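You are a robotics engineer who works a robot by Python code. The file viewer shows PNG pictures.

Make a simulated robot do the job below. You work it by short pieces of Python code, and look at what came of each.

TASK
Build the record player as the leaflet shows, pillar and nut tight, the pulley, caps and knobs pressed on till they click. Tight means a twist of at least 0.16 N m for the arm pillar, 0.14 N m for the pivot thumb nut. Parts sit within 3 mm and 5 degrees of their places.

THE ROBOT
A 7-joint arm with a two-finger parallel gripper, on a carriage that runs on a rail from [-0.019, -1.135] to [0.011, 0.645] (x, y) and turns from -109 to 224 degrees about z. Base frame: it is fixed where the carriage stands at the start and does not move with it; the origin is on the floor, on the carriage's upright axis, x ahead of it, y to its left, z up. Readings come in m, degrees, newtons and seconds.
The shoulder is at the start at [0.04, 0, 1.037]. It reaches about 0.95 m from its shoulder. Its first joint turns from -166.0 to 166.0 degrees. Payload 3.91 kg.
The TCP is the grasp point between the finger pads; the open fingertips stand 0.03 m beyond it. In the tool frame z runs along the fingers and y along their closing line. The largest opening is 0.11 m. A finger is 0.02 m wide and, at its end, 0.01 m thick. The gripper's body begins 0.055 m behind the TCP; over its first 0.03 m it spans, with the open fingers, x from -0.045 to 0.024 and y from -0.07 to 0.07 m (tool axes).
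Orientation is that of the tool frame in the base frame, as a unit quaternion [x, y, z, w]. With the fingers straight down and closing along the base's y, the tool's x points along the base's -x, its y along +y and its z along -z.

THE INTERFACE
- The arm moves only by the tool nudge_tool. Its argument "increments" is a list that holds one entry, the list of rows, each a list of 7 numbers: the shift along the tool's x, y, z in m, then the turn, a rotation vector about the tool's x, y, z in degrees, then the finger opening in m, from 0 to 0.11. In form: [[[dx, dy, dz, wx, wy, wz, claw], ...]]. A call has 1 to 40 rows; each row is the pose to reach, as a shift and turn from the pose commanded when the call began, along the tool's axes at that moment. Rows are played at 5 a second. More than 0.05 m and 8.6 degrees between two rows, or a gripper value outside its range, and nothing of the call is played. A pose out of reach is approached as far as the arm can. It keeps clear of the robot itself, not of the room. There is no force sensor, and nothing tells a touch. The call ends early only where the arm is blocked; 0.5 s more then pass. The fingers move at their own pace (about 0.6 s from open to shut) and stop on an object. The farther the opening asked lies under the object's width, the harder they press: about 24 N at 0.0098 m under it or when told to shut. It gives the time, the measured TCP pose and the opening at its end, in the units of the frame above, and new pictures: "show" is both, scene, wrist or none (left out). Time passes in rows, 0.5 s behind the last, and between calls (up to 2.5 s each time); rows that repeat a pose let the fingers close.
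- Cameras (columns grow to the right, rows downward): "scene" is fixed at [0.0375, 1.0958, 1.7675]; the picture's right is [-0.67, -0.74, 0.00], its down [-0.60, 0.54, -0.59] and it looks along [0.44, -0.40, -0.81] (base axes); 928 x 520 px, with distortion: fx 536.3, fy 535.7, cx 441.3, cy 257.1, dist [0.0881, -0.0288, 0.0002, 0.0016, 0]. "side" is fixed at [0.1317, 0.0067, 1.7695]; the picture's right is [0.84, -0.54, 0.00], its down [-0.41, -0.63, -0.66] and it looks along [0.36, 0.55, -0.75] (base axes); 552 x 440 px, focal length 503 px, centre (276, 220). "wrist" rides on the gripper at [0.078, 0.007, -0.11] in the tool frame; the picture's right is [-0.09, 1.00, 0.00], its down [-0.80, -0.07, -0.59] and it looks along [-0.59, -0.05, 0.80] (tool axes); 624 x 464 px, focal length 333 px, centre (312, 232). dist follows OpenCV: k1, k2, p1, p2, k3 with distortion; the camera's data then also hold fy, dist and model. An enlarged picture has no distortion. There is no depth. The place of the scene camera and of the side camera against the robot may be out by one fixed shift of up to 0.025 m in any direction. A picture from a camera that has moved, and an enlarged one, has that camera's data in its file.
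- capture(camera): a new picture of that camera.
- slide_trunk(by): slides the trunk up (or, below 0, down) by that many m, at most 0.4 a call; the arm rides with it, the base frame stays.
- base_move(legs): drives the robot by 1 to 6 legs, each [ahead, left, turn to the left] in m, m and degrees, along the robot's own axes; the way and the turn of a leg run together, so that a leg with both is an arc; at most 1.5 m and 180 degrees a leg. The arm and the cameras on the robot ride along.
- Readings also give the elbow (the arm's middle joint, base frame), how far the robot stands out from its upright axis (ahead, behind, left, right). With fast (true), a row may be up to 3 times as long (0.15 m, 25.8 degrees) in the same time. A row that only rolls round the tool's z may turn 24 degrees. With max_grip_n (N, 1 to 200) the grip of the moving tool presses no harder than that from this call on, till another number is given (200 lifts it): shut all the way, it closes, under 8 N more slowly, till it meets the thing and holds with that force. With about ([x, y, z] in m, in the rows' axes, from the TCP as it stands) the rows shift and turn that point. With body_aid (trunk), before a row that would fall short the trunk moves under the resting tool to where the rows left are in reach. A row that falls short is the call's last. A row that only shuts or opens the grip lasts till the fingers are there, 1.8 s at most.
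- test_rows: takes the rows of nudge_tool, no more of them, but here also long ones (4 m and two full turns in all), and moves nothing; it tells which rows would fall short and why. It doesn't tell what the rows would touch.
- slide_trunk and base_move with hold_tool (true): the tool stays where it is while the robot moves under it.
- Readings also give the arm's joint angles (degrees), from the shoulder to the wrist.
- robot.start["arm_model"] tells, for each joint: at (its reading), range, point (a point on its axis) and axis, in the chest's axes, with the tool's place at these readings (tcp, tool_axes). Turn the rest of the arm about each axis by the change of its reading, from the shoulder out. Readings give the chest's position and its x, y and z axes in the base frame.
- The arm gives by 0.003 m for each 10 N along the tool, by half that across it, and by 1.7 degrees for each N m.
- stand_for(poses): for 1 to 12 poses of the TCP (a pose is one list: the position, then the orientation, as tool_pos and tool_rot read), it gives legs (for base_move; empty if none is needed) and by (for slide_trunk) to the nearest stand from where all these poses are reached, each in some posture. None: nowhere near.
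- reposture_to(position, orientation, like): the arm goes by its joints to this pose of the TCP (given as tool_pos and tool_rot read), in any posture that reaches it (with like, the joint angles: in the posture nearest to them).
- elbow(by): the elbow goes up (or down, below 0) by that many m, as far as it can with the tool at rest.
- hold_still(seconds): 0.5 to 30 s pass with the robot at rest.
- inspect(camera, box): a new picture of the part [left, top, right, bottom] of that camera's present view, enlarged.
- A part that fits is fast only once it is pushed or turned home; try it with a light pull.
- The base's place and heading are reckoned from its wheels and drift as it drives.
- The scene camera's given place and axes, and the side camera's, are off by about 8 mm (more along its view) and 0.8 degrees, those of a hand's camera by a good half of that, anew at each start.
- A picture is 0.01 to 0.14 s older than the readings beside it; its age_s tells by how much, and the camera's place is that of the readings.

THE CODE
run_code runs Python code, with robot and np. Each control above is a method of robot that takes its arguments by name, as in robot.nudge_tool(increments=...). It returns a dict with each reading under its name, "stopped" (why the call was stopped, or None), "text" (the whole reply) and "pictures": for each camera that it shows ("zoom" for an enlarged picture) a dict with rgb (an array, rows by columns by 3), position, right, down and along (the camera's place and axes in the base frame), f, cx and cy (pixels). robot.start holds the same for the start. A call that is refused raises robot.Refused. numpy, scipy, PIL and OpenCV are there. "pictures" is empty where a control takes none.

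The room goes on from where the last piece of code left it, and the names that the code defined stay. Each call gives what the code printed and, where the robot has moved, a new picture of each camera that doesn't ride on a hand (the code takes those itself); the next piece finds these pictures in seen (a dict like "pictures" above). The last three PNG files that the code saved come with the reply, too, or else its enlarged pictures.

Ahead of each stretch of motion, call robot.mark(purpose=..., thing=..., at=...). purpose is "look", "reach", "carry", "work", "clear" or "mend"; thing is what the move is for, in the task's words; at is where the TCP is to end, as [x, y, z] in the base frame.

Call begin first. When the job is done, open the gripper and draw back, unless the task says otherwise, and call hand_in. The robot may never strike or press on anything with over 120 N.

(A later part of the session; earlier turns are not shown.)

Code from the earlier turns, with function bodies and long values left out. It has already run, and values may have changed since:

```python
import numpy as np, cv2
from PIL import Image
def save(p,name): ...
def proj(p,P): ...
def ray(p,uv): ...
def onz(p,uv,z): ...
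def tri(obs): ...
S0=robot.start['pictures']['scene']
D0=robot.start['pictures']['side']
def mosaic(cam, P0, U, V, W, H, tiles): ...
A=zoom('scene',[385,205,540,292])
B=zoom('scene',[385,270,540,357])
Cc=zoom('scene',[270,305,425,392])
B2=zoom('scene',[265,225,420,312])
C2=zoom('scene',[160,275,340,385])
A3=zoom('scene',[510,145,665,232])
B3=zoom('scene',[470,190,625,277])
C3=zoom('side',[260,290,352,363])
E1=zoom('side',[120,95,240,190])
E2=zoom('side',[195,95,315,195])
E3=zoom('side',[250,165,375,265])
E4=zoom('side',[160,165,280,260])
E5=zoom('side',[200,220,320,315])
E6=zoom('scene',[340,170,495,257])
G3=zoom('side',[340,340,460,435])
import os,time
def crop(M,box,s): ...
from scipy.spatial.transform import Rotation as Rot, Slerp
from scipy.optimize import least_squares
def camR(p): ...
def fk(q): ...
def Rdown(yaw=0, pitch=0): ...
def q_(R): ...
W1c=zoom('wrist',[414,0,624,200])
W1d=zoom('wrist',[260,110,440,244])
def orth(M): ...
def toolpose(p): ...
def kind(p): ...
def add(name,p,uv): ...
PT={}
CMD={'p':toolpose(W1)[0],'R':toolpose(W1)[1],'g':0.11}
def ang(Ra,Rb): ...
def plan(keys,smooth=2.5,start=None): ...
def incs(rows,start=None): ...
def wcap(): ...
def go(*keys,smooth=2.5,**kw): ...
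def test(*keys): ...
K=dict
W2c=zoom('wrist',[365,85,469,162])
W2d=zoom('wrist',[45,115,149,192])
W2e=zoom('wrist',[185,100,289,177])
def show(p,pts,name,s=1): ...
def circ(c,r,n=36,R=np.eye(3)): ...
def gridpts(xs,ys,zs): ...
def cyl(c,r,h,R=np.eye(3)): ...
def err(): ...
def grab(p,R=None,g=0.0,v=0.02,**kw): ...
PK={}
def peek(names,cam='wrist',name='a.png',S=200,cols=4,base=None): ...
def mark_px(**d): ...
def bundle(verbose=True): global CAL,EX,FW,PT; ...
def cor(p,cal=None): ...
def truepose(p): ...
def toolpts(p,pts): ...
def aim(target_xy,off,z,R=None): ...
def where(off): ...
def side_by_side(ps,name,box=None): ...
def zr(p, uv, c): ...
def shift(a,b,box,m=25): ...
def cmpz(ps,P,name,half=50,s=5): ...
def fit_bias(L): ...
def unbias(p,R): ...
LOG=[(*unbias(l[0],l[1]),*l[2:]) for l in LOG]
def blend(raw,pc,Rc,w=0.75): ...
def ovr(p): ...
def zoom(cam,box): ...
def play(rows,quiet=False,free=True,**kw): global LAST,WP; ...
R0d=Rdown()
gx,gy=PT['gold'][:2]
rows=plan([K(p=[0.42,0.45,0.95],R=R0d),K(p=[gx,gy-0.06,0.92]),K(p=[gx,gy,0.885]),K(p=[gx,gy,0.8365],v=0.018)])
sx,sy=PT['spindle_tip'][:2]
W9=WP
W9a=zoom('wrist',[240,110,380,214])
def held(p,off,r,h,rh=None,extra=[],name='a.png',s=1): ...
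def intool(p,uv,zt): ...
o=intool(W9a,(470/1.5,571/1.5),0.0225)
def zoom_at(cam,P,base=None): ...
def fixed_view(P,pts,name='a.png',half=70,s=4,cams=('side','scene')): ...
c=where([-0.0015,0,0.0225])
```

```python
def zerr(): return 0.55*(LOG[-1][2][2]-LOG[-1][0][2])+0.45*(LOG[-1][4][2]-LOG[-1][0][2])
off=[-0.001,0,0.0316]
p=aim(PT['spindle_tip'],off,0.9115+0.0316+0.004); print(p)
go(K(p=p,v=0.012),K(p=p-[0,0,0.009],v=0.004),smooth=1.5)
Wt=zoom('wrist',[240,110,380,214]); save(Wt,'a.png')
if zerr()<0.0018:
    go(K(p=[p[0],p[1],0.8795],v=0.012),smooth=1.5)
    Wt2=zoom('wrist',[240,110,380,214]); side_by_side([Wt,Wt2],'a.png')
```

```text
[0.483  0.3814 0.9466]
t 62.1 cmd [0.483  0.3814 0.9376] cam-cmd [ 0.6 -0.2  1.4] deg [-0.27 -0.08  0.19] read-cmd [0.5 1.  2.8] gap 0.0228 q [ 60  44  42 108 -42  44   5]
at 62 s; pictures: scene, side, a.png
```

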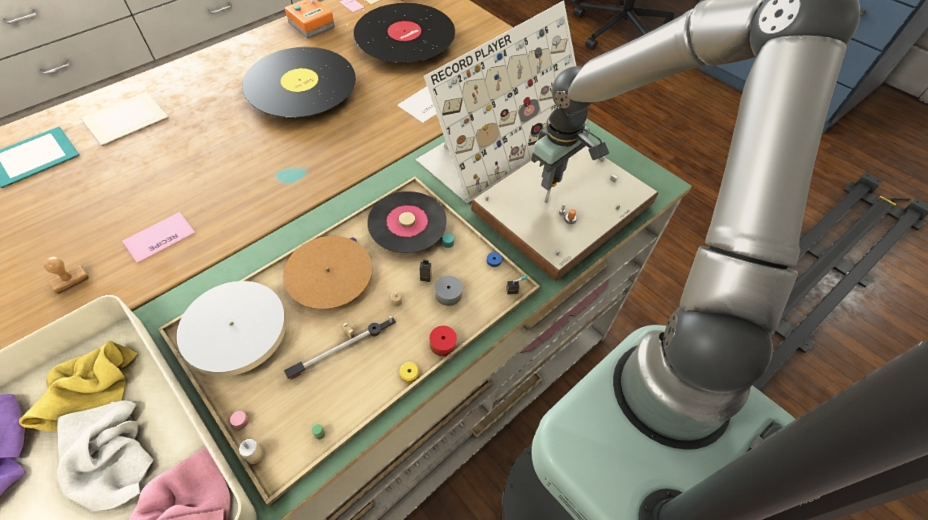

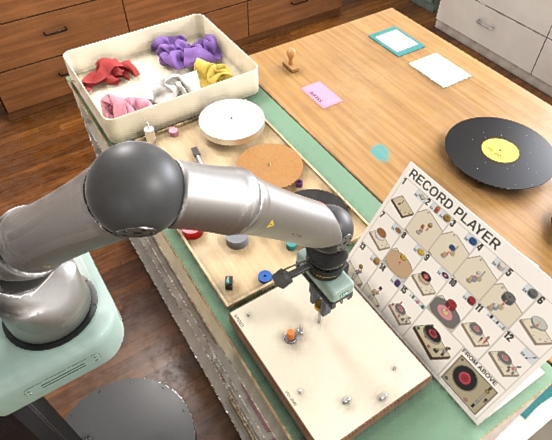

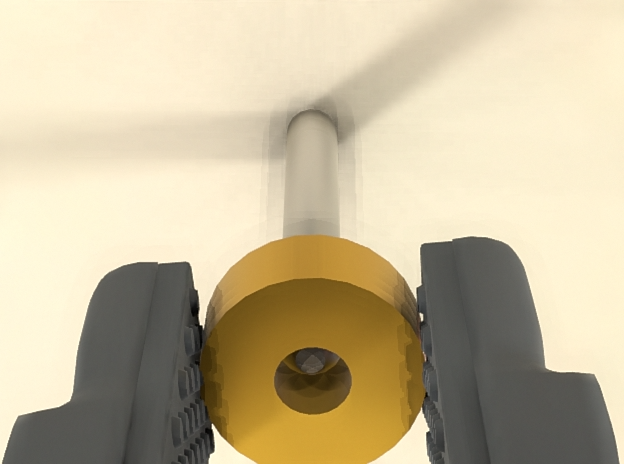

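```python
go(K(p=[p[0],p[1],0.8795],v=0.014),smooth=1.5)
Wt2=zoom('wrist',[240,110,380,214])
robot.mark(purpose='clear',thing='brass bush',at=[0.483,0.381,0.955])
go(K(g=0.047,hold=1.2),K(p=[p[0],p[1],0.955],v=0.035),smooth=1.5,quiet=True)
bx,by=PT['blue'][:2]
robot.mark(purpose='reach',thing='blue idler wheel',at=[bx,by,0.837])
go(K(p=[0.47,0.52,0.955],R=Rdown(65)),K(p=[bx,by,0.875],R=Rdown(90),v=0.03))
W10=WP; W10a=zoom('wrist',[220,70,400,204])
show(W10a,[(cyl(PT['blue'],0.017,0.010),(255,0,0)),(circ(PT['blue'],0.003,12),(255,0,0))],'b.png'); save(Wt2,'a.png')
```

```text
t 63.5 cmd [0.483  0.3814 0.8795] cam-cmd [1.  0.1 2.2] deg [-0.23  0.    0.24] read-cmd [ 1.2 -0.7  2.9] gap 0.0228 q [ 57  49  37 108 -47  39   8]
t 69.1 cmd [0.4664 0.556  0.875 ] cam-cmd [2.  0.7 0.1] deg [-0.28  0.1   0.04] read-cmd [ 1.2 -0.   0.6] gap 0.0468 q [ 51  54  52 122 -69  43 -41]
at 69 s; pictures: scene, side, b.png, a.png
```

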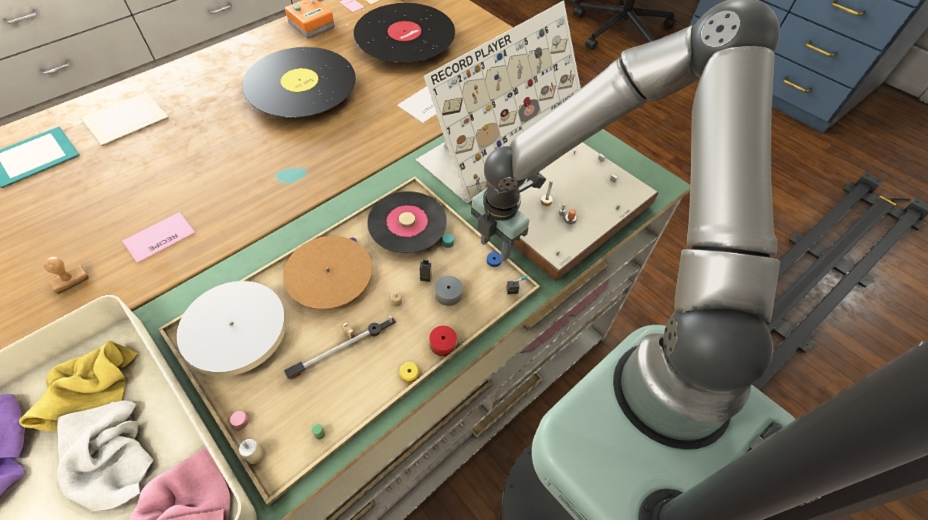

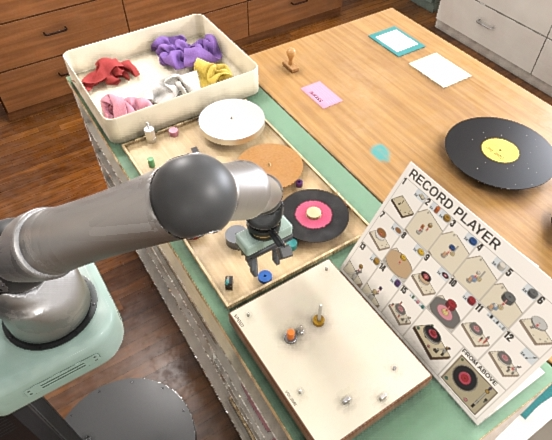

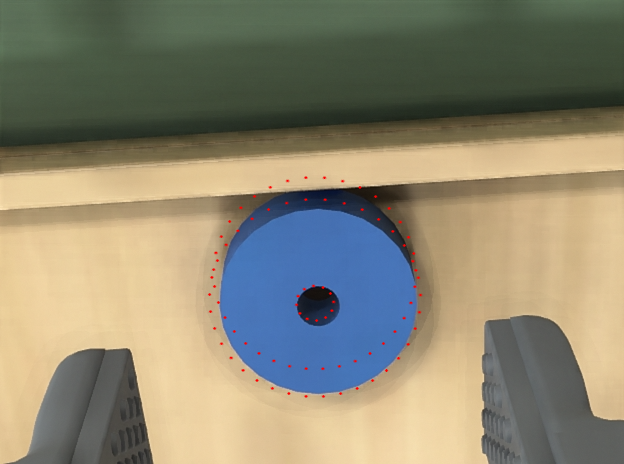

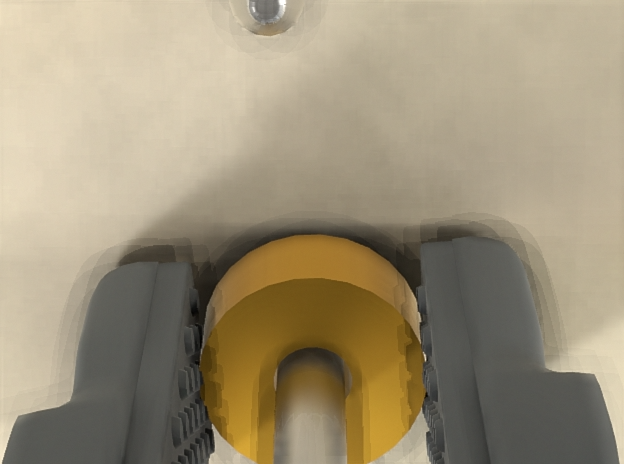

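```python
add('blue',W10a,(318,305.5))
print('idler shoulder',tri([(cor(A3),(321.5,390)),(cor(C3),(244,246))]))
b=onz(cor(W10a),(318,305.5),0.8144); p=aim(b,[0,0,0.0225],0.8368); print(b,p)
grab([p[0],p[1],0.8365])
ix,iy=PT['idler_tip'][:2]
robot.mark(purpose='carry',thing='blue idler wheel',at=[ix,iy,0.891])
go(K(p=[p[0],p[1],0.885],v=0.03),K(p=[0.45,0.50,0.945],R=Rdown(60)),K(p=[ix-.001,iy,0.945],R=Rdown(0)),K(p=[ix-.001,iy,0.935],v=0.02))
W11=WP; W11a=zoom('wrist',[230,100,390,219])
held(W11a,[0,0,0.0225],0.016,0.01,0.0035,s=1.3)
peek(['idler_tip','speed_pin','vol_pin','tab_rest'],name='b.png')
c=where([0,0,0.0225]); _=fixed_view(c-[0,0,.015],[(cyl(c,.016,.01),(0,0,255)),(PT['idler_tip'],(255,0,0)),(cyl([*PT['spindle_base'][:2],0.8575],.012,.01),(255,0,0))],'c.png',half=110,s=3)
```

```text
idler shoulder (array([0.4395, 0.3803, 0.8564]), [np.float64(0.00012326275468883986), np.float64(0.0001232627546889533)])
[0.4658 0.5564 0.8144] [0.4653 0.5563 0.8368]
t 71.2 cmd [0.4653 0.5563 0.8365] cam-cmd [ 1.1  0.1 -0.3] deg [-0.2   0.1  -0.02] read-cmd [ 1.   0.8 -2.1] gap 0.03 q [ 48  57  47 121 -75  40 -37]
t 75.1 cmd [0.439  0.3808 0.935 ] cam-cmd [0.2 1.5 1.1] deg [-0.16  0.39  0.2 ] read-cmd [0.7 1.2 0.8] gap 0.03 q [ 64  40  42 116 -42  40   4]
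at 75 s; pictures: scene, side, a.png, b.png, c.png
```

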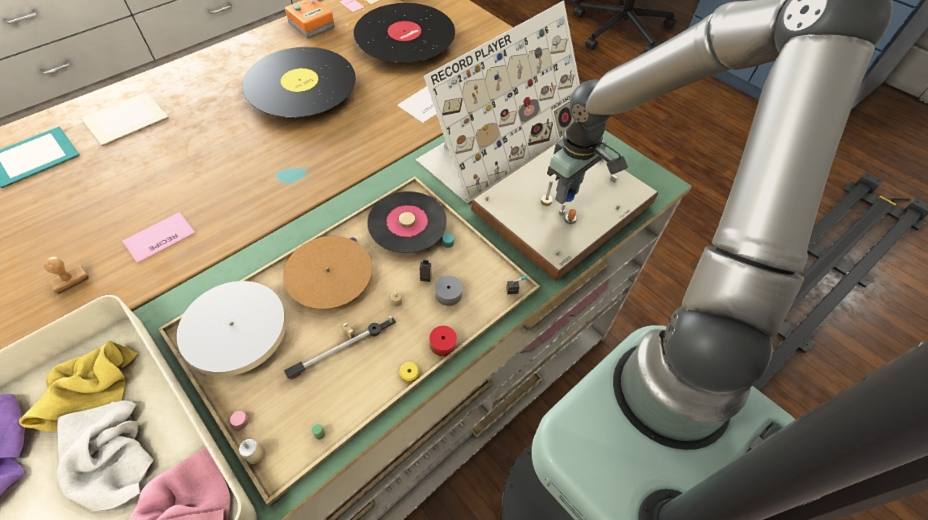

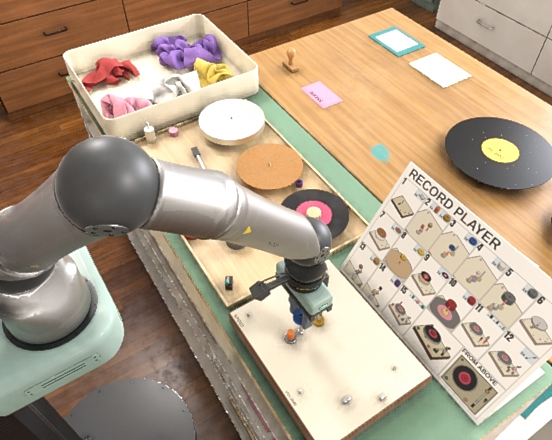

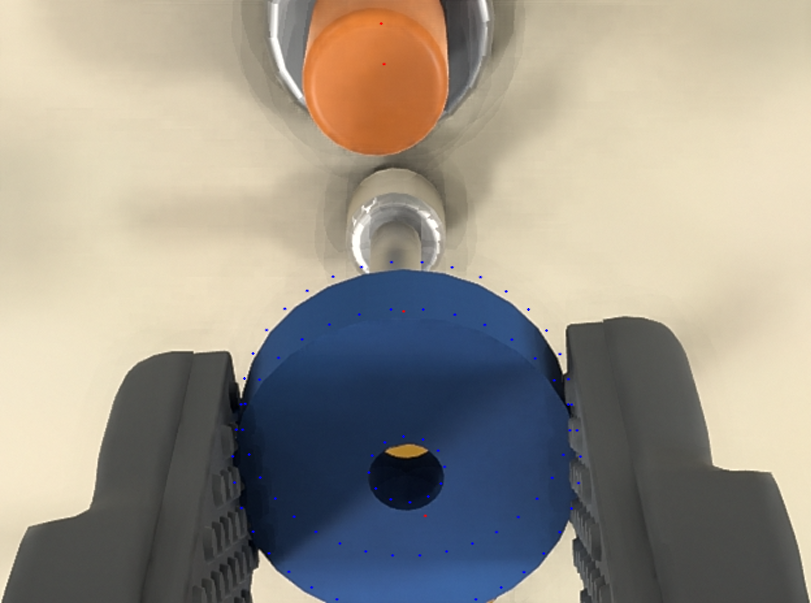

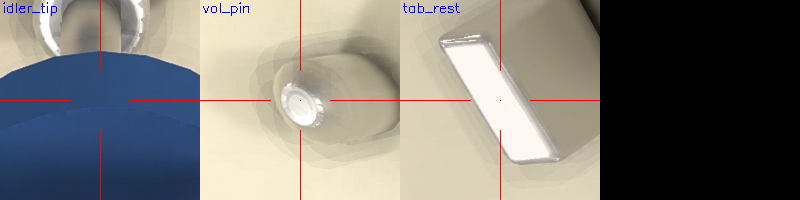

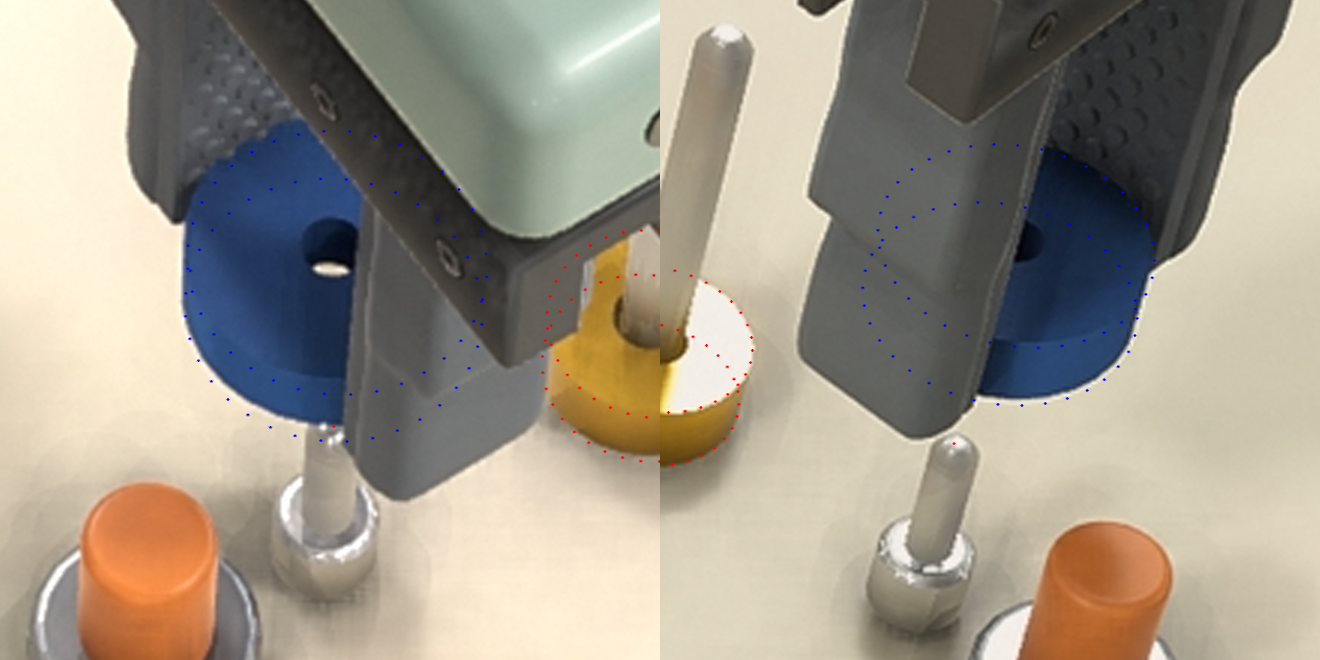

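```python
mark_px(vol_pin=(302,105),tab_rest=(500,102))
add('idler_sh',A3,(321.5,390)); add('idler_sh',C3,(244,246)); add('idler_sh',W11a,(397/1.3,243/1.3))
def fv_px(zs,P,i,uv,half,s):
    u,v=proj(cor(zs[i]),P)[0]*s
    return ((uv[0]-i*2*half*s+int(u-half*s)+.5)/s-.5,(uv[1]+int(v-half*s)+.5)/s-.5)
zs=_; Pc=c-[0,0,.015]
add('pulley_top',zs[0],fv_px(zs,Pc,0,(148,539),110,3)); add('pulley_top',zs[1],fv_px(zs,Pc,1,(1112,565),110,3)); add('pulley_top',W11a,(375/1.3,84/1.3))
add('h_blue',zs[0],fv_px(zs,Pc,0,(333,247),110,3)); add('h_blue',W11a,(406/1.3,477/1.3)); add('h_blue',zs[1],fv_px(zs,Pc,1,(1014,238),110,3))
bundle(['h_blue','idler_sh','idler_tip','pulley_top'])
t,R=truepose(W11); print((t-CMD['p'])*1000, R.T@(PT['h_blue']-t))
```

```text
wrist cal [-0.0007  0.0016 -0.0038 -0.0109  0.0091 -0.0004] cost 30.1 finger 4.8 max pic corr [0.8 1.2 0.6 0.4 0.7 0.8]
idler_tip [0.4398 0.3808 0.8768] sd [0.5 0.4 0.9] maxres 1.3 5
idler_sh [0.4398 0.3803 0.8567] sd [0.6 0.5 1. ] maxres 2.2 3
pulley_top [0.415  0.3805 0.8762] sd [0.6 0.5 1. ] maxres 0.9 3
h_blue [0.4388 0.3816 0.9144] sd [0.6 0.5 0.9] maxres 1.1 3
[-0.2677  0.6734  0.471 ] [-0.0001  0.0001  0.021 ]
at 75 s; pictures: none, as the robot has not moved
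```

```python
p=CMD['p']+[0.001,-0.001,0]
go(K(p=p-[0,0,0.024],v=0.014),K(p=p-[0,0,0.034],v=0.005),K(p=p-[0,0,0.0472],v=0.008),smooth=1.5)
Wt=zoom('wrist',[230,100,390,219]); save(Wt,'a.png')
```

```text
t 76.7 cmd [0.44   0.3798 0.8878] cam-cmd [-0.4  1.1  1.9] deg [-0.04  0.07  0.22] read-cmd [0.  2.5 2.3] gap 0.0297 q [ 62  45  38 116 -48  36   8]
at 77 s; pictures: scene, side, a.png
```

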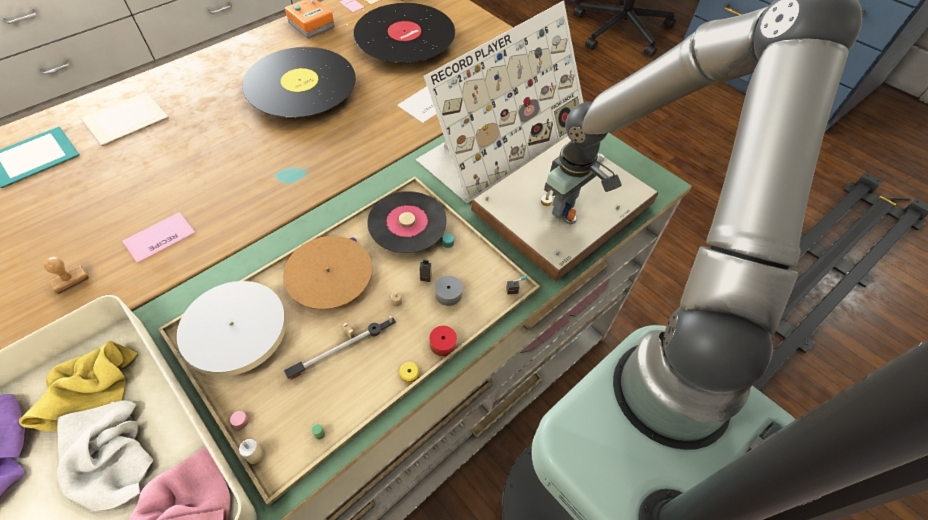

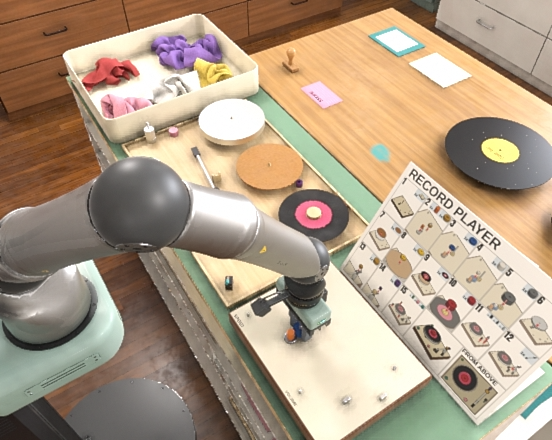

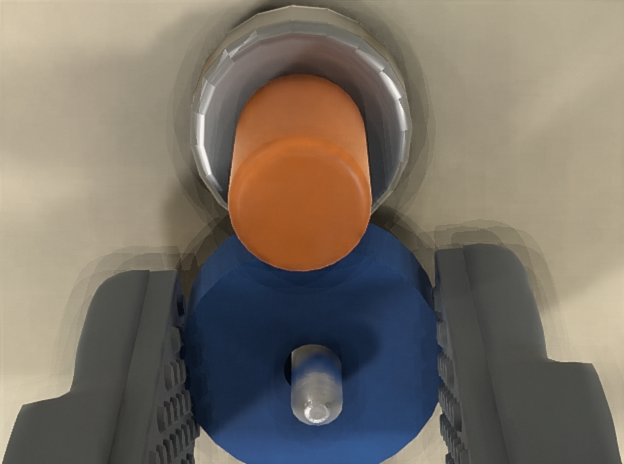

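```python
def fitcirc(obs,c0_,r0,z0,fix=None):
    # obs: list of (pic,uv) on a horizontal circle; unknown cx,cy,z,r
    def res(x):
        out=[]
        for p,uv in obs:
            P=proj(cor(p),circ([x[0],x[1],x[2]],x[3],720)); d=np.linalg.norm(P-uv,axis=1); i=d.argmin()
            tng=P[(i+1)%720]-P[i-1]; tng/=np.linalg.norm(tng); out.append(np.cross(tng,np.array(uv)-P[i]))
        if fix is not None: out+=list((x[:2]-fix)*3000)
        return out
    s=least_squares(res,[*c0_[:2],z0,r0],x_scale=1e-3,diff_step=1e-4); return s.x,np.round(np.abs(s.fun).max(),1)
pl=PT['platter']
print('platter top',fitcirc([(C2,(126,280)),(C2,(420,29)),(C2,(617,190)),(C2,(310,451)),(E2,(29,110)),(E2,(178,17)),(E2,(319,104)),(E2,(170,196)),(W2c,(600,389)),(W2c,(20,437))],pl,.094,.851))
print('platter bottom',fitcirc([(C2,(335,472)),(C2,(626,225)),(E2,(172,222)),(W2c,(600,258)),(W2c,(20,308))],pl,.094,.833,pl[:2]))
m=PT['mat']
print('mat top',fitcirc([(B2,(111,305)),(B2,(402,66)),(B2,(637,255)),(B2,(350,496)),(E2,(193,312)),(E2,(342,213)),(E2,(487,312)),(W2e,(370,268))],m,.089,.829))
print('mat bottom',fitcirc([(B2,(350,500)),(W2e,(370,249)),(W2e,(10,268))],m,.089,.826,m[:2]))
rc=PT['recpeg']
print('record top',fitcirc([(E6,(165,310)),(E6,(405,126)),(E6,(637,300)),(E6,(400,490)),(E3,(126,220)),(E3,(280,105)),(E3,(437,220)),(W1d,(59,248)),(W1d,(441,238)),(W1d,(250,416)),(W2d,(100,269))],rc,.087,.827))
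for k in ('platter','mat','recpeg','pink','pillar_tip','teal','purple','red','yellow','gray','post','hub'): print(k,PT[k])
def capfit(zf):
    q=cor(W2c); a=onz(q,(408,155),zf); d=a-q['position']; d[2]=0; d/=np.linalg.norm(d); return a+d*0.0075
for zf in (.804,.805): print(capfit(zf))
cp=capfit(0.8045)
show(W2c,[(cyl(cp+[0,0,.012],.0075,.012),(0,0,255)),(circ([*pl[:2],.8045],.028,72),(255,0,0))],'a.png',s=1.5)
```

```text
platter top (array([0.6674, 1.0508, 0.8507, 0.0951]), np.float64(1.0))
platter bottom (array([0.6682, 1.0509, 0.8304, 0.0952]), np.float64(1.4))
mat top (array([0.6636, 0.8435, 0.8292, 0.0902]), np.float64(0.6))
mat bottom (array([0.6642, 0.8435, 0.826 , 0.0902]), np.float64(1.2))
record top (array([0.6603, 0.6361, 0.8278, 0.0875]), np.float64(1.2))
platter [0.6682 1.0509 0.8509]
mat [0.6642 0.8436 0.8294]
recpeg [0.6595 0.6365 0.8366]
pink [0.5146 1.1309 0.8203]
pillar_tip [0.4479 1.1409 0.8701]
teal [0.5671 0.5968 0.8217]
purple [0.7007 0.7559 0.8195]
red [0.3913 0.7683 0.8301]
yellow [0.3885 0.8548 0.8142]
gray [0.4686 0.6848 0.8303]
post [0.5245 0.7753 0.8357]
hub [0.5005 0.8504 0.8177]
[0.6319 1.0784 0.804 ]
[0.6269 1.0767 0.805 ]
at 77 s; pictures: a.png
```

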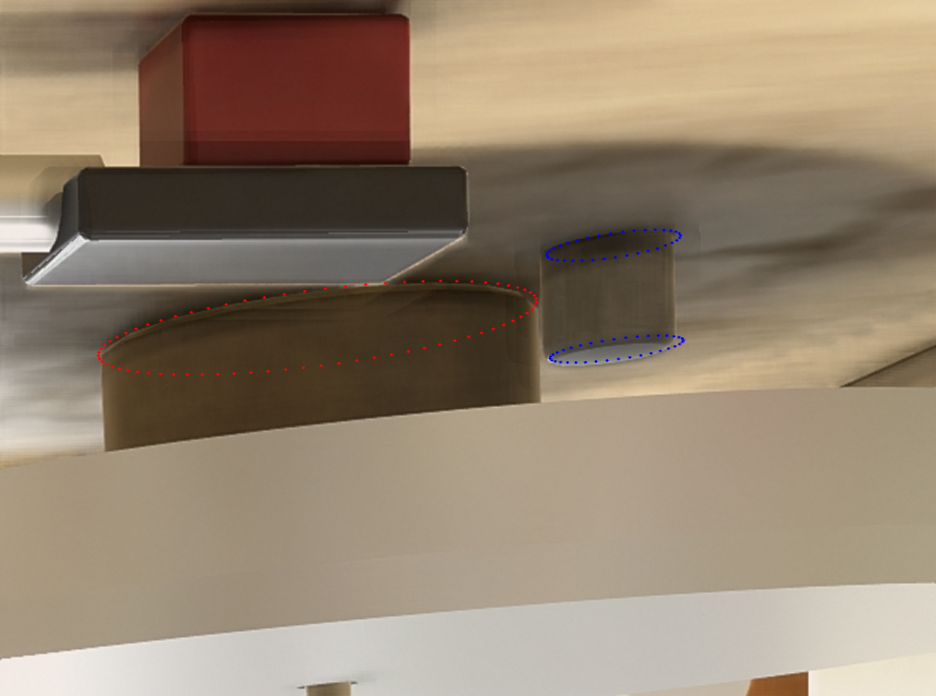

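```python
ZF=0.8045
print('head top',tri([(cor(Cc),(88,386)),(cor(E1),(352,239))])[0],tri([(cor(Cc),(112,433)),(cor(E1),(326,245))])[0],[onz(cor(Cc),uv,.8195) for uv in [(88,386),(189,334),(212,372),(112,433)]])
print('cradle',[onz(cor(W1c),uv,.828) for uv in [(392,172),(381,209)]],tri([(cor(Cc),(447,117)),(cor(E4),(272,38))])[0],tri([(cor(Cc),(482,157)),(cor(E4),(245,48))])[0])
print('rest top',tri([(cor(A),(243,358)),(cor(E4),(442,226))])[0],'fork',tri([(cor(A),(246,327)),(cor(E4),(453,219))])[0],tri([(cor(A),(239,358)),(cor(E4),(429,214))])[0])
print('cue tip',tri([(cor(B),(848,42)),(cor(E5),(124,293))])[0],'cue stem',tri([(cor(B),(768,81)),(cor(E5),(132,275))])[0])
print('tray corners',onz(cor(S0),(161,329),.811),onz(cor(S0),(268,502),.811))
print('basket',tri([(cor(S0),(112,297)),(cor(D0),(257,68))]),tri([(cor(S0),(243,512)),(cor(D0),(105,121))]))
print('plinth corners',[onz(cor(B3),uv,.8475) for uv in [(30,56),(535,473)]],onz(cor(A3),(869,281),.8475),onz(cor(G3),(416,164),.8475))
print('leaflet',[onz(cor(S0),uv,.80) for uv in [(469,202),(587,124)]],tri([(cor(S0),(424,74)),(cor(D0),(411,162))])[0])
```

```text
head top [0.5372 1.0268 0.8229] [0.5202 1.0296 0.8232] [array([0.5394, 1.0266, 0.8195]), array([0.5335, 0.9937, 0.8195]), array([0.518 , 0.9953, 0.8195]), array([0.5213, 1.0294, 0.8195])]
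cradle [array([0.5185, 0.8936, 0.828 ]), array([0.5382, 0.8931, 0.828 ])] [0.5357 0.891  0.8309] [0.5174 0.8912 0.8315]
rest top [0.5291 0.6952 0.854 ] fork [0.5331 0.6899 0.8624] [0.5248 0.6999 0.8622]
cue tip [0.3731 0.5614 0.8521] cue stem [0.3874 0.5813 0.8313]
tray corners [0.7732 1.1536 0.811 ] [0.3678 1.1614 0.811 ]
basket (array([0.8363, 1.1839, 0.8859]), [np.float64(0.0008464140503374053), np.float64(0.0008464140503373014)]) (array([0.3494, 1.1873, 0.8905]), [np.float64(0.003109581148971033), np.float64(0.00310958114897102)])
plinth corners [array([0.5957, 0.4954, 0.8475]), array([0.3443, 0.4969, 0.8475])] [0.3419 0.1762 0.8475] [0.594  0.1732 0.8475]
leaflet [array([0.6264, 0.4779, 0.8   ]), array([0.6193, 0.0636, 0.8   ])] [0.7745 0.4806 1.0658]
at 77 s; pictures: none, as the robot has not moved
```

```python
def boxpts(lo,hi,step=0.004):
    ax=[np.linspace(a,b,max(2,int(np.ceil((b-a)/step))+1)) for a,b in zip(lo,hi)]
    G=np.stack(np.meshgrid(*ax,indexing='ij'),-1).reshape(-1,3)
    return G[((np.abs(G-lo)<1e-9)|(np.abs(G-hi)<1e-9)).any(1)]
def sph(c,r,n=300):
    i=np.arange(n)+.5; ph=np.arccos(1-2*i/n); th=np.pi*(1+5**.5)*i
    return np.array(c)+r*np.stack([np.cos(th)*np.sin(ph),np.sin(th)*np.sin(ph),np.cos(ph)],1)
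BODY={'body':boxpts([-.0245,-.053,-.099],[.0245,.053,-.055]),'box':boxpts([-.046,-.018,-.093],[-.024,.018,-.058]),
 'wrist':np.vstack([circ([0,0,z],.037,40) for z in np.arange(-.2,-.098,.005)]+[sph([0,0,-.205],.048)]),
 'cam':np.vstack([sph([.088,.007,-.122],.027,150),boxpts([.03,-.005,-.14],[.09,.015,-.12],.008)])}
FING=np.vstack([boxpts([-.01,0,.008],[.01,.0105,.03],.0025),boxpts([-.01,0,-.067],[.01,.015,.008],.003)])
def handpts(g):
    d=dict(BODY); d['f+']=FING+[0,g/2,0]; d['f-']=FING*[1,-1,1]-[0,g/2,0]; return d
def sd_cyl(P,c,r,z0,z1):
    a=np.linalg.norm(P[:,:2]-np.array(c[:2]),axis=1)-r; b=np.maximum(z0-P[:,2],P[:,2]-z1)
    return np.where((a>0)&(b>0),np.hypot(a,b),np.maximum(a,b))
def sd_box(P,c,half,yaw=0):
    q=np.abs((P-np.array(c))@Rot.from_euler('z',yaw,degrees=True).as_matrix())-half
    return np.linalg.norm(np.maximum(q,0),axis=1)+np.minimum(q.max(1),0)
def C_(c,r,z0,z1): return lambda P,c=np.array(c[:2]):sd_cyl(P,c,r,z0,z1)
def B_(c,half,yaw=0): return lambda P:sd_box(P,c,np.array(half),yaw)
OB={'floor':B_([.565,.845,.7],[.205,.318,.1045],-1.2),'counter':B_([.58,.8,.4],[.25,.75,.4],-1),
'rimL':B_([.57,1.156,.805],[.205,.003,.006],-1.2),'rimR':B_([.56,.531,.805],[.205,.003,.006],-1.3),'rimF':B_([.364,.848,.805],[.003,.316,.006],-1),
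'basket':B_([.59,1.38,.84],[.26,.2,.05],-.4),
'platter':C_(PT['platter'],.0952,.8304,.8509),'pstand':C_(PT['platter'],.028,.8,.8304),'ppeg':C_(PT['platter'],.003,.8,.857),
'mat':C_(PT['mat'],.0902,.826,.8294),'mstand':C_(PT['mat'],.028,.8,.826),'mpeg':C_(PT['mat'],.003,.8,.838),
'record':C_(PT['recpeg'],.0876,.8255,.828),'rstand':C_(PT['recpeg'],.034,.8,.8255),'rpeg':C_(PT['recpeg'],.0185,.8,.8366),
'pink':C_(PT['pink'],.0125,.8,.8205),'pillar':C_(PT['pillar_tip'],.0145,.8,.854),'pillarstud':C_(PT['pillar_tip'],.003,.8,.871),
'green':C_(PT['green'],.009,.8,.832),'teal':C_(PT['teal'],.0125,.8,.822),'purple':C_(PT['purple'],.01,.8,.8195),
'red':C_(PT['red'],.0265,.8,.8303),'yellow':C_(PT['yellow'],.0185,.8,.8145),'gray':C_(PT['gray'],.028,.8,.8305),
'post':C_(PT['post'],.0125,.8,.826),'postpin':C_(PT['post'],.003,.8,.836),'cradle':B_([.5265,.891,.816],[.013,.004,.0155]),
'head':B_([.5265,1.012,.812],[.0105,.017,.011],-9),'tube':B_([.512,.925,.812],[.004,.075,.006],-8.7),'hub':C_(PT['hub'],.012,.8,.818),'cwpin':C_(PT['cw_pin'],.003,.8,.826),
'rest':C_([.529,.695],.0135,.8,.863),'cue':C_([.3874,.5813],.014,.8,.833),'lever':B_([.38,.571,.84],[.014,.004,.013],54),
'plinth':B_([.469,.3355,.82],[.128,.163,.0275],-.5),'spindle':C_(PT['spindle_tip'],.0035,.8,.912),
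'leaflet':lambda P:sd_box((P-[.697,.272,.933])@Rot.from_euler('y',29,degrees=True).as_matrix(),[0,0,0],np.array([.003,.21,.153])),
}
def clear(rows,skip=(),thr=0.012,extra=None,sub=2):
    best={}; pr=(CMD['p'],CMD['R'],CMD['g']) if False else rows[0]
    for i,(p,R,g) in enumerate(rows):
        for f in np.arange(1,sub+1)/sub:
            pp=pr[0]+(p-pr[0])*f; RR=pr[1]@Rot.from_rotvec(f*Rot.from_matrix(pr[1].T@R).as_rotvec()).as_matrix()
            H=handpts(g); 
            if extra: H.update(extra)
            for hn,Hp in H.items():
                W=pp+Hp@RR.T
                for on,fn in OB.items():
                    if on in skip: continue
                    d=fn(W).min()
                    if d<thr and d<best.get((hn,on),(9,))[0]: best[(hn,on)]=(d,i)
        pr=(p,R,g)
    print('; '.join(f'{a}/{b} {d*1000:.1f}@{i}' for (a,b),(d,i) in sorted(best.items(),key=lambda x:x[1][0])) or 'all clear', '| rows',len(rows))
def Rside(h,th,cam=-1):
    # fingers along heading h, tilted th below level; cam=-1: camera on the right (tool y down), +1: on the left (tool y up)
    h,th=np.radians([h,th]); z=np.array([np.cos(h)*np.cos(th),np.sin(h)*np.cos(th),-np.sin(th)]); x=-cam*np.array([np.sin(h),-np.cos(h),0])
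    return np.stack([x,np.cross(z,x),z],1)
def lowtip(xy,zt,h,th,g=0.11):
    R=Rside(h,th); return K(p=np.array([xy[0],xy[1],zt])-R@np.array([0,g/2+.0105,.03]),R=R,g=g)
def sweep_keys(cap):
    keys=[]; c=np.array(cap[:2],float)
    prof=[(-0.005,3,5.5),(0.0,2,5.5),(0.012,-2,5.5),(0.026,-7,5.5),(0.042,-13,7),(0.058,-19,9),(0.074,-25,13),(0.09,-30,18),(0.104,-33,22)]
    s0=0; h0=prof[0][1]
    for s,h,th in prof:
        hm=np.radians((h+h0)/2); c=c+(s-s0)*np.array([np.sin(hm),-np.cos(hm)]); s0,h0=s,h
        hr=np.radians(h); n=np.array([np.sin(hr),-np.cos(hr)]); a=np.array([np.cos(hr),np.sin(hr)])
        zt=ZF+max(0.0055-0.022*np.sin(np.radians(th))+0.0025,0.0035)
        k=lowtip(c-n*0.0175+a*0.0095,zt,h,th); k['v']=0.008; k['w']=4; keys.append(k)
    print('cap ends',c,'from platter centre',np.linalg.norm(c-PT['platter'][:2]))
    return keys
cap0=np.array([0.629,1.0768])
SW=sweep_keys(cap0); PRE=lowtip([0.566,1.090],0.8115,10,8)
clear(plan([dict(SW[0],v=0.012)]+SW[1:],smooth=1.5,start=PRE))
APP=[K(g=0.047,hold=1),K(p=CMD['p']+[0,0,0.06],v=0.035),K(p=[0.46,0.55,0.98],R=Rdown(25),g=0.11),dict(lowtip([0.57,1.0],0.90,18,35)),dict(lowtip([0.566,1.085],0.85,11,14)),dict(PRE,v=0.015)]
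rows=plan(APP); clear(rows[4:]); print(robot.test_rows(increments=incs(rows))['text'])
```

```text
cap ends [0.6    0.9787] from platter centre 0.09932922859104187
f+/platter -7.2@20; f+/pstand -0.8@13; body/platter 2.7@18; f+/floor 3.4@17; f+/counter 7.9@17; wrist/pillarstud 8.2@13; f+/head 11.8@19 | rows 22
f+/platter 5.2@21; f+/floor 5.6@24; f+/counter 10.1@24 | rows 25
every row is in reach
at 77 s; pictures: scene, side
```

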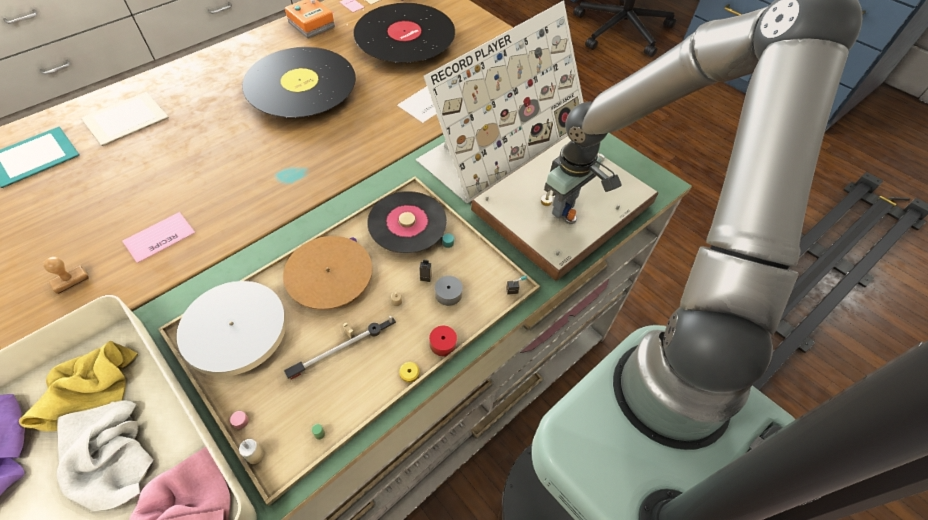

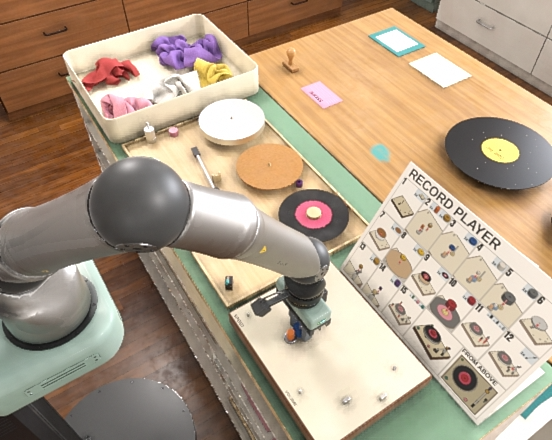

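```python
from scipy.optimize import minimize
SS=np.array([-0.005,0.0,0.013,0.026,0.042,0.06,0.078,0.096,0.114,0.128])
def sweep2(x,cap):
    hs,ths,ov=x[:10],x[10:20],x[20:30]*1e-3
    keys=[]; c=np.array(cap[:2],float); s0=0; h0=hs[0]; cs=[]
    for s,h,th,o in zip(SS,hs,ths,ov):
        hm=np.radians((h+h0)/2); c=c+(s-s0)*np.array([np.sin(hm),-np.cos(hm)]); s0,h0=s,h
        hr=np.radians(h); n=np.array([np.sin(hr),-np.cos(hr)]); a=np.array([np.cos(hr),np.sin(hr)])
        k=lowtip(c-n*0.0175+a*o,ZF+0.0075-0.022*np.sin(np.radians(th)),h,th); k['v']=0.008; k['w']=4; keys.append(k); cs.append(c)
    return keys,np.array(cs)
Hh=handpts(0.11); Hf=Hh['f+'][::3]; Hb=np.vstack([Hh['body'][Hh['body'][:,1]>0.01][::3],Hh['box'][::4]]); Hw=Hh['wrist'][::2]
def cost(x):
    keys,cs=sweep2(x,cap0); J=0
    for k,c in zip(keys,cs):
        Wf,Wb,Ww=[k['p']+H@k['R'].T for H in (Hf,Hb,Hw)]
        for W,on,m in [(Wf,'platter',.004),(Wf,'pstand',.003),(Wf,'head',.007),(Wf,'tube',.007),(Wb,'platter',.008),(Wb,'head',.006),(Ww,'pillarstud',.011),(Ww,'pillar',.011),(Wb,'pillarstud',.011)]:
            J+=max(0,m-OB[on](W).min())**2*1e6
        J+=max(0,0.028+0.0075+0.004-np.linalg.norm(c-PT['platter'][:2]))**2*1e6
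    J+=np.sum((cs[-1]-[0.600,0.956])**2)*3e5+np.sum(np.maximum(0,9-x[20:])**2)*2
    J+=0.01*np.sum(np.diff(x[:10],2)**2)+0.05*np.sum(np.diff(x[10:20],2)**2)+0.02*np.sum(np.diff(x[20:])**2)+0.01*np.sum((x[10:20]-6)**2)
    return J
x0=np.array([3,2,-2,-5,-6,-9,-14,-20,-26,-30]+[6]*10+[10,10,9,9,9,12,14,16,18,20],float)
t0=time.time(); s=minimize(cost,x0,method='L-BFGS-B',options=dict(maxiter=40,eps=1e-2)); xs=s.x
print(round(s.fun,2),time.time()-t0,np.round(xs.reshape(3,10),1))
SW,cs=sweep2(xs,cap0); print(cs[-1],np.linalg.norm(cs-PT['platter'][:2],axis=1))
clear(plan([dict(SW[0],v=0.012)]+SW[1:],smooth=1.5,start=PRE))
```

```text
4.4 23.29215168952942 [[  2.4  -0.8  -3.7  -5.6  -7.  -10.9 -16.4 -17.9 -25.4 -33.5]
 [  6.2   6.    5.5   4.9   4.3   3.7   3.3   3.1   3.6   4.5]
 [  9.6   9.5   9.4   9.2   8.9  10.1  15.9  21.1  21.9  21.6]]
[0.5997 0.9535] [0.0501 0.0471 0.0419 0.0409 0.0455 0.0566 0.0714 0.0878 0.1051 0.1191]
f+/pstand 1.6@13; f+/floor 3.0@20; f+/head 3.2@17; f+/platter 3.9@7; body/platter 5.0@24; body/head 5.8@18; f+/counter 7.5@20; body/tube 11.6@20 | rows 25
at 77 s; pictures: none, as the robot has not moved
```

```python
robot.mark(purpose='clear',thing='blue idler wheel',at=[0.44,0.38,0.95])
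go(K(g=0.042,hold=1.2),K(p=CMD['p']+[0,0,0.03],v=0.03),smooth=1.2,quiet=True)
robot.mark(purpose='reach',thing='white idler cap, under the platter',at=[float(x) for x in PRE['p']])
APP=[K(p=CMD['p']+[0,0.01,0.04],v=0.035),K(p=[0.46,0.55,0.98],R=Rdown(25),g=0.11),dict(lowtip([0.555,1.0],0.90,18,35)),dict(lowtip([0.56,1.085],0.85,11,14),v=0.03),dict(PRE,v=0.014)]
rows=plan(APP); clear(rows[3:]); play(rows)
W12=WP; save(W12,'a.png')
PT['cap']=np.array([*cap0,ZF+.012]); W12a=zoom_at('wrist',PT['cap']-[0,0,.006])
show(W12a,[(cyl(PT['cap'],.0075,.012),(0,0,255)),(circ([*PT['platter'][:2],ZF],.028,72),(255,0,0)),(circ([*PT['platter'][:2],.8304],.0952,360),(0,255,0))],'b.png',s=1.5)
```

```text
f+/floor 5.6@23; f+/platter 8.8@22; f+/counter 10.1@23 | rows 24
t 84.0 cmd [0.5457 1.0864 0.8805] cam-cmd [ 0.5  1.9 -2.2] deg [0.06 0.37 0.15] read-cmd [ 0.1  1.2 -0.2] gap 0.1097 q [ -34   74   30   92 -147   83   57]
at 84 s; pictures: scene, side, a.png, b.png
```

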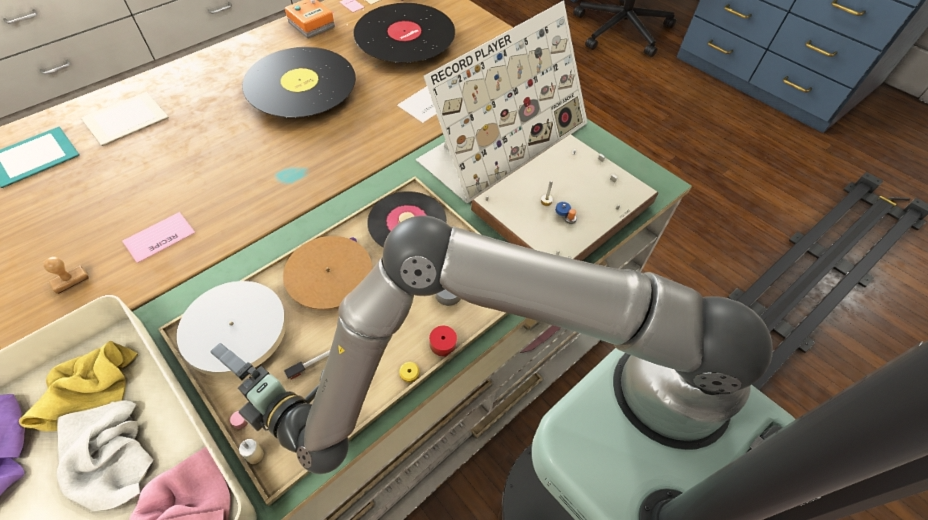

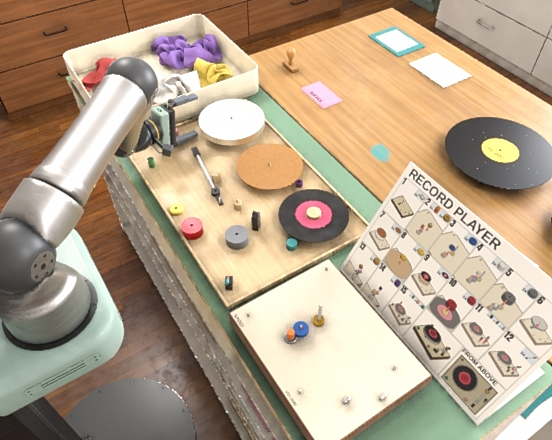

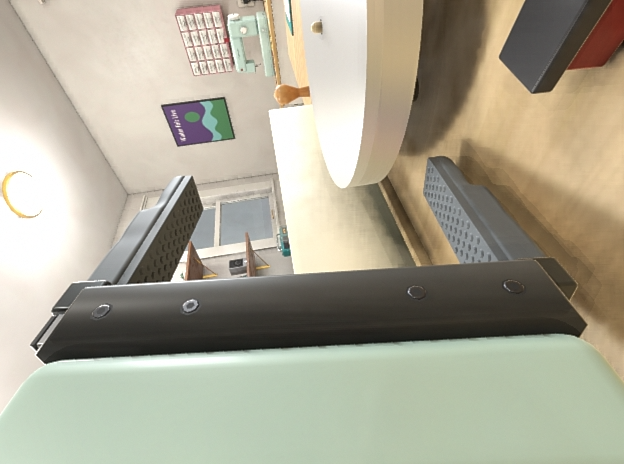

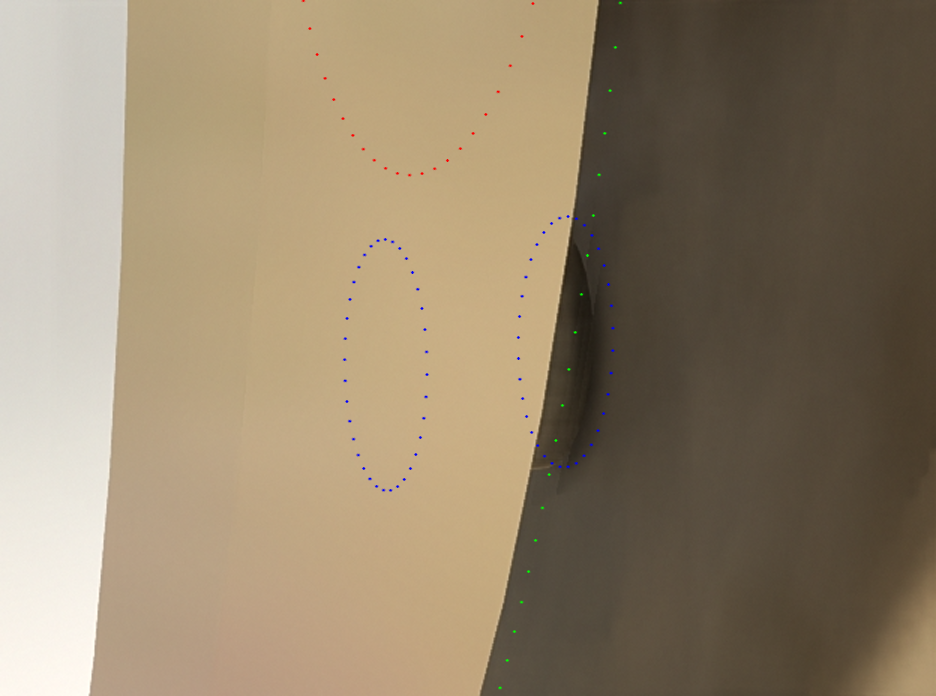

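```python
SWz=[dict(k,p=k['p']+[0,0,0.0006]) for k in SW]
rows=plan([dict(SWz[0],v=0.012)]+SWz[1:],smooth=1.5)
tx=robot.test_rows(increments=incs(rows))['text']; print(tx)
if 'every row' in tx:
    robot.mark(purpose='work',thing='white idler cap, swept out from under the platter',at=[float(x) for x in SWz[-1]['p']])
    play(rows)
    W13=WP; save(W13,'a.png')
    PT['cap']=np.array([*cs[-1],ZF+.012])
    zs=fixed_view(PT['cap'],[(cyl(PT['cap'],.0075,.012),(0,0,255))],'b.png',half=110,s=3)
```

```text
every row is in reach
t 89.4 cmd [0.6066 0.9699 0.8785] cam-cmd [-0.2  1.6 -2.5] deg [-0.11  0.25  0.12] read-cmd [-0.9  0.2 -0.7] gap 0.1097 q [ -31   82   33   71 -122  103   51]
at 89 s; pictures: scene, side, a.png, b.png
```

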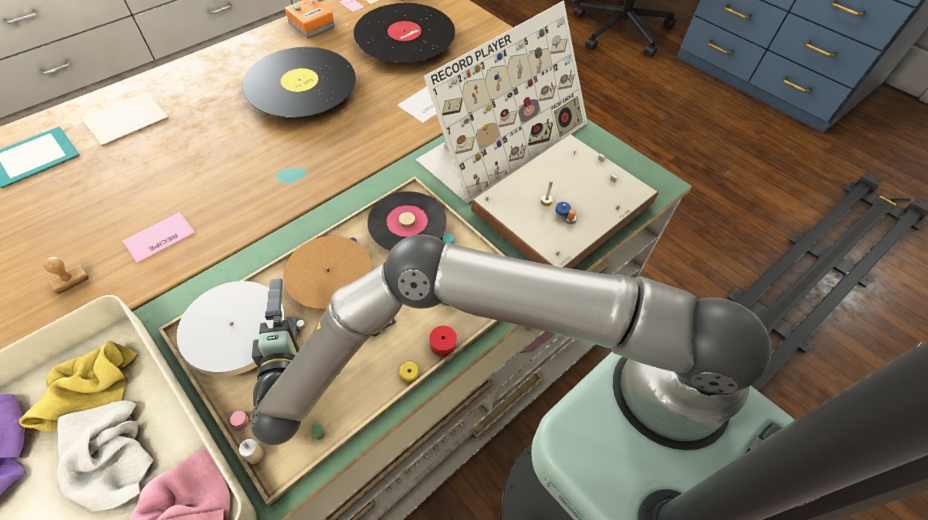

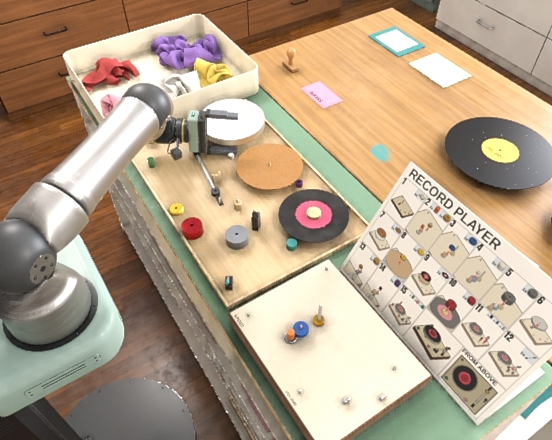

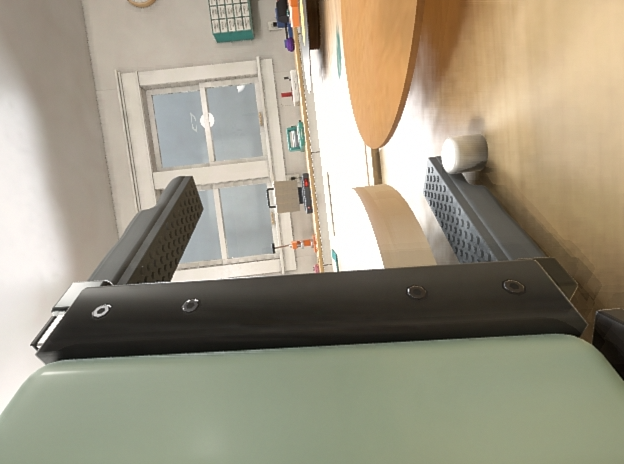

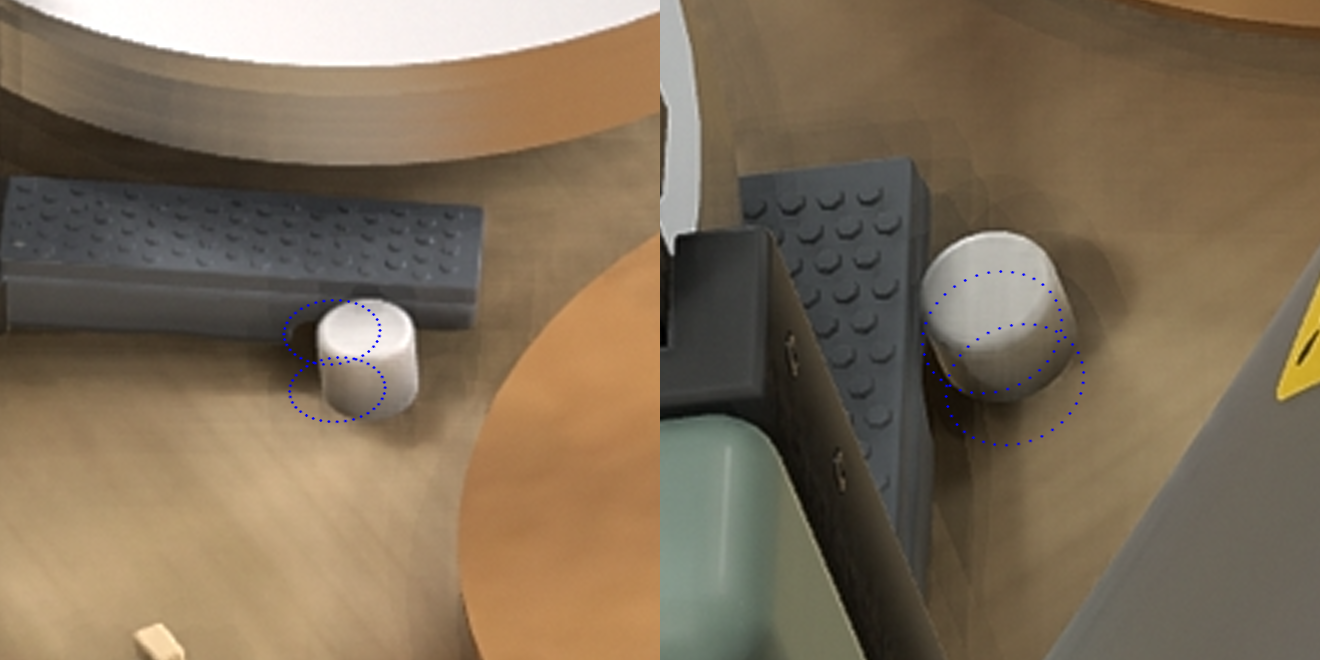

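```python
Pc=PT['cap'].copy()
capt=tri([(cor(zs[0]),fv_px(zs,Pc,0,(367,328),110,3)),(cor(zs[1]),fv_px(zs,Pc,1,(992,289),110,3))]); print(capt)
hr=np.radians(xs[9]); n=np.array([np.sin(hr),-np.cos(hr),0]); a=np.array([np.cos(hr),np.sin(hr),0])
cap1=capt[0]+n*0.006; cap1[2]=ZF+.012; print(cap1)
Rg=Rdown(72)
keys=[K(p=CMD['p']+n*0.0065+a*0.002+[0,0,0.002],v=0.004),K(p=CMD['p']+n*0.007+a*0.001+[0,0,0.012],v=0.008),K(p=CMD['p']+n*0.008+[0,0,0.06],v=0.025),K(p=[cap1[0]-.01,cap1[1]-.005,0.935],R=Rside(-25,45),g=0.026),K(p=[cap1[0],cap1[1],0.895],R=Rg),K(p=[cap1[0],cap1[1],0.875],v=0.015)]
rows=plan(keys,smooth=1.5); clear(rows); print(robot.test_rows(increments=incs(rows))['text'])
clear([(np.array([cap1[0],cap1[1],0.8375]),Rg,0.026)])
```

```text
(array([0.6042, 0.9507, 0.8169]), [np.float64(0.00029144326025765945), np.float64(0.0002914432602575961)])
[0.6009 0.9457 0.8165]
f+/platter 3.1@3; f+/floor 4.0@0; f+/head 4.1@2; body/platter 5.7@0; f+/counter 8.5@0; body/head 8.6@0; f+/tube 11.8@2 | rows 20
every row is in reach
f-/mat 2.7@0; f+/floor 3.0@0; f-/floor 3.0@0; f+/counter 7.5@0; f-/counter 7.5@0 | rows 1
at 89 s; pictures: scene, side
```

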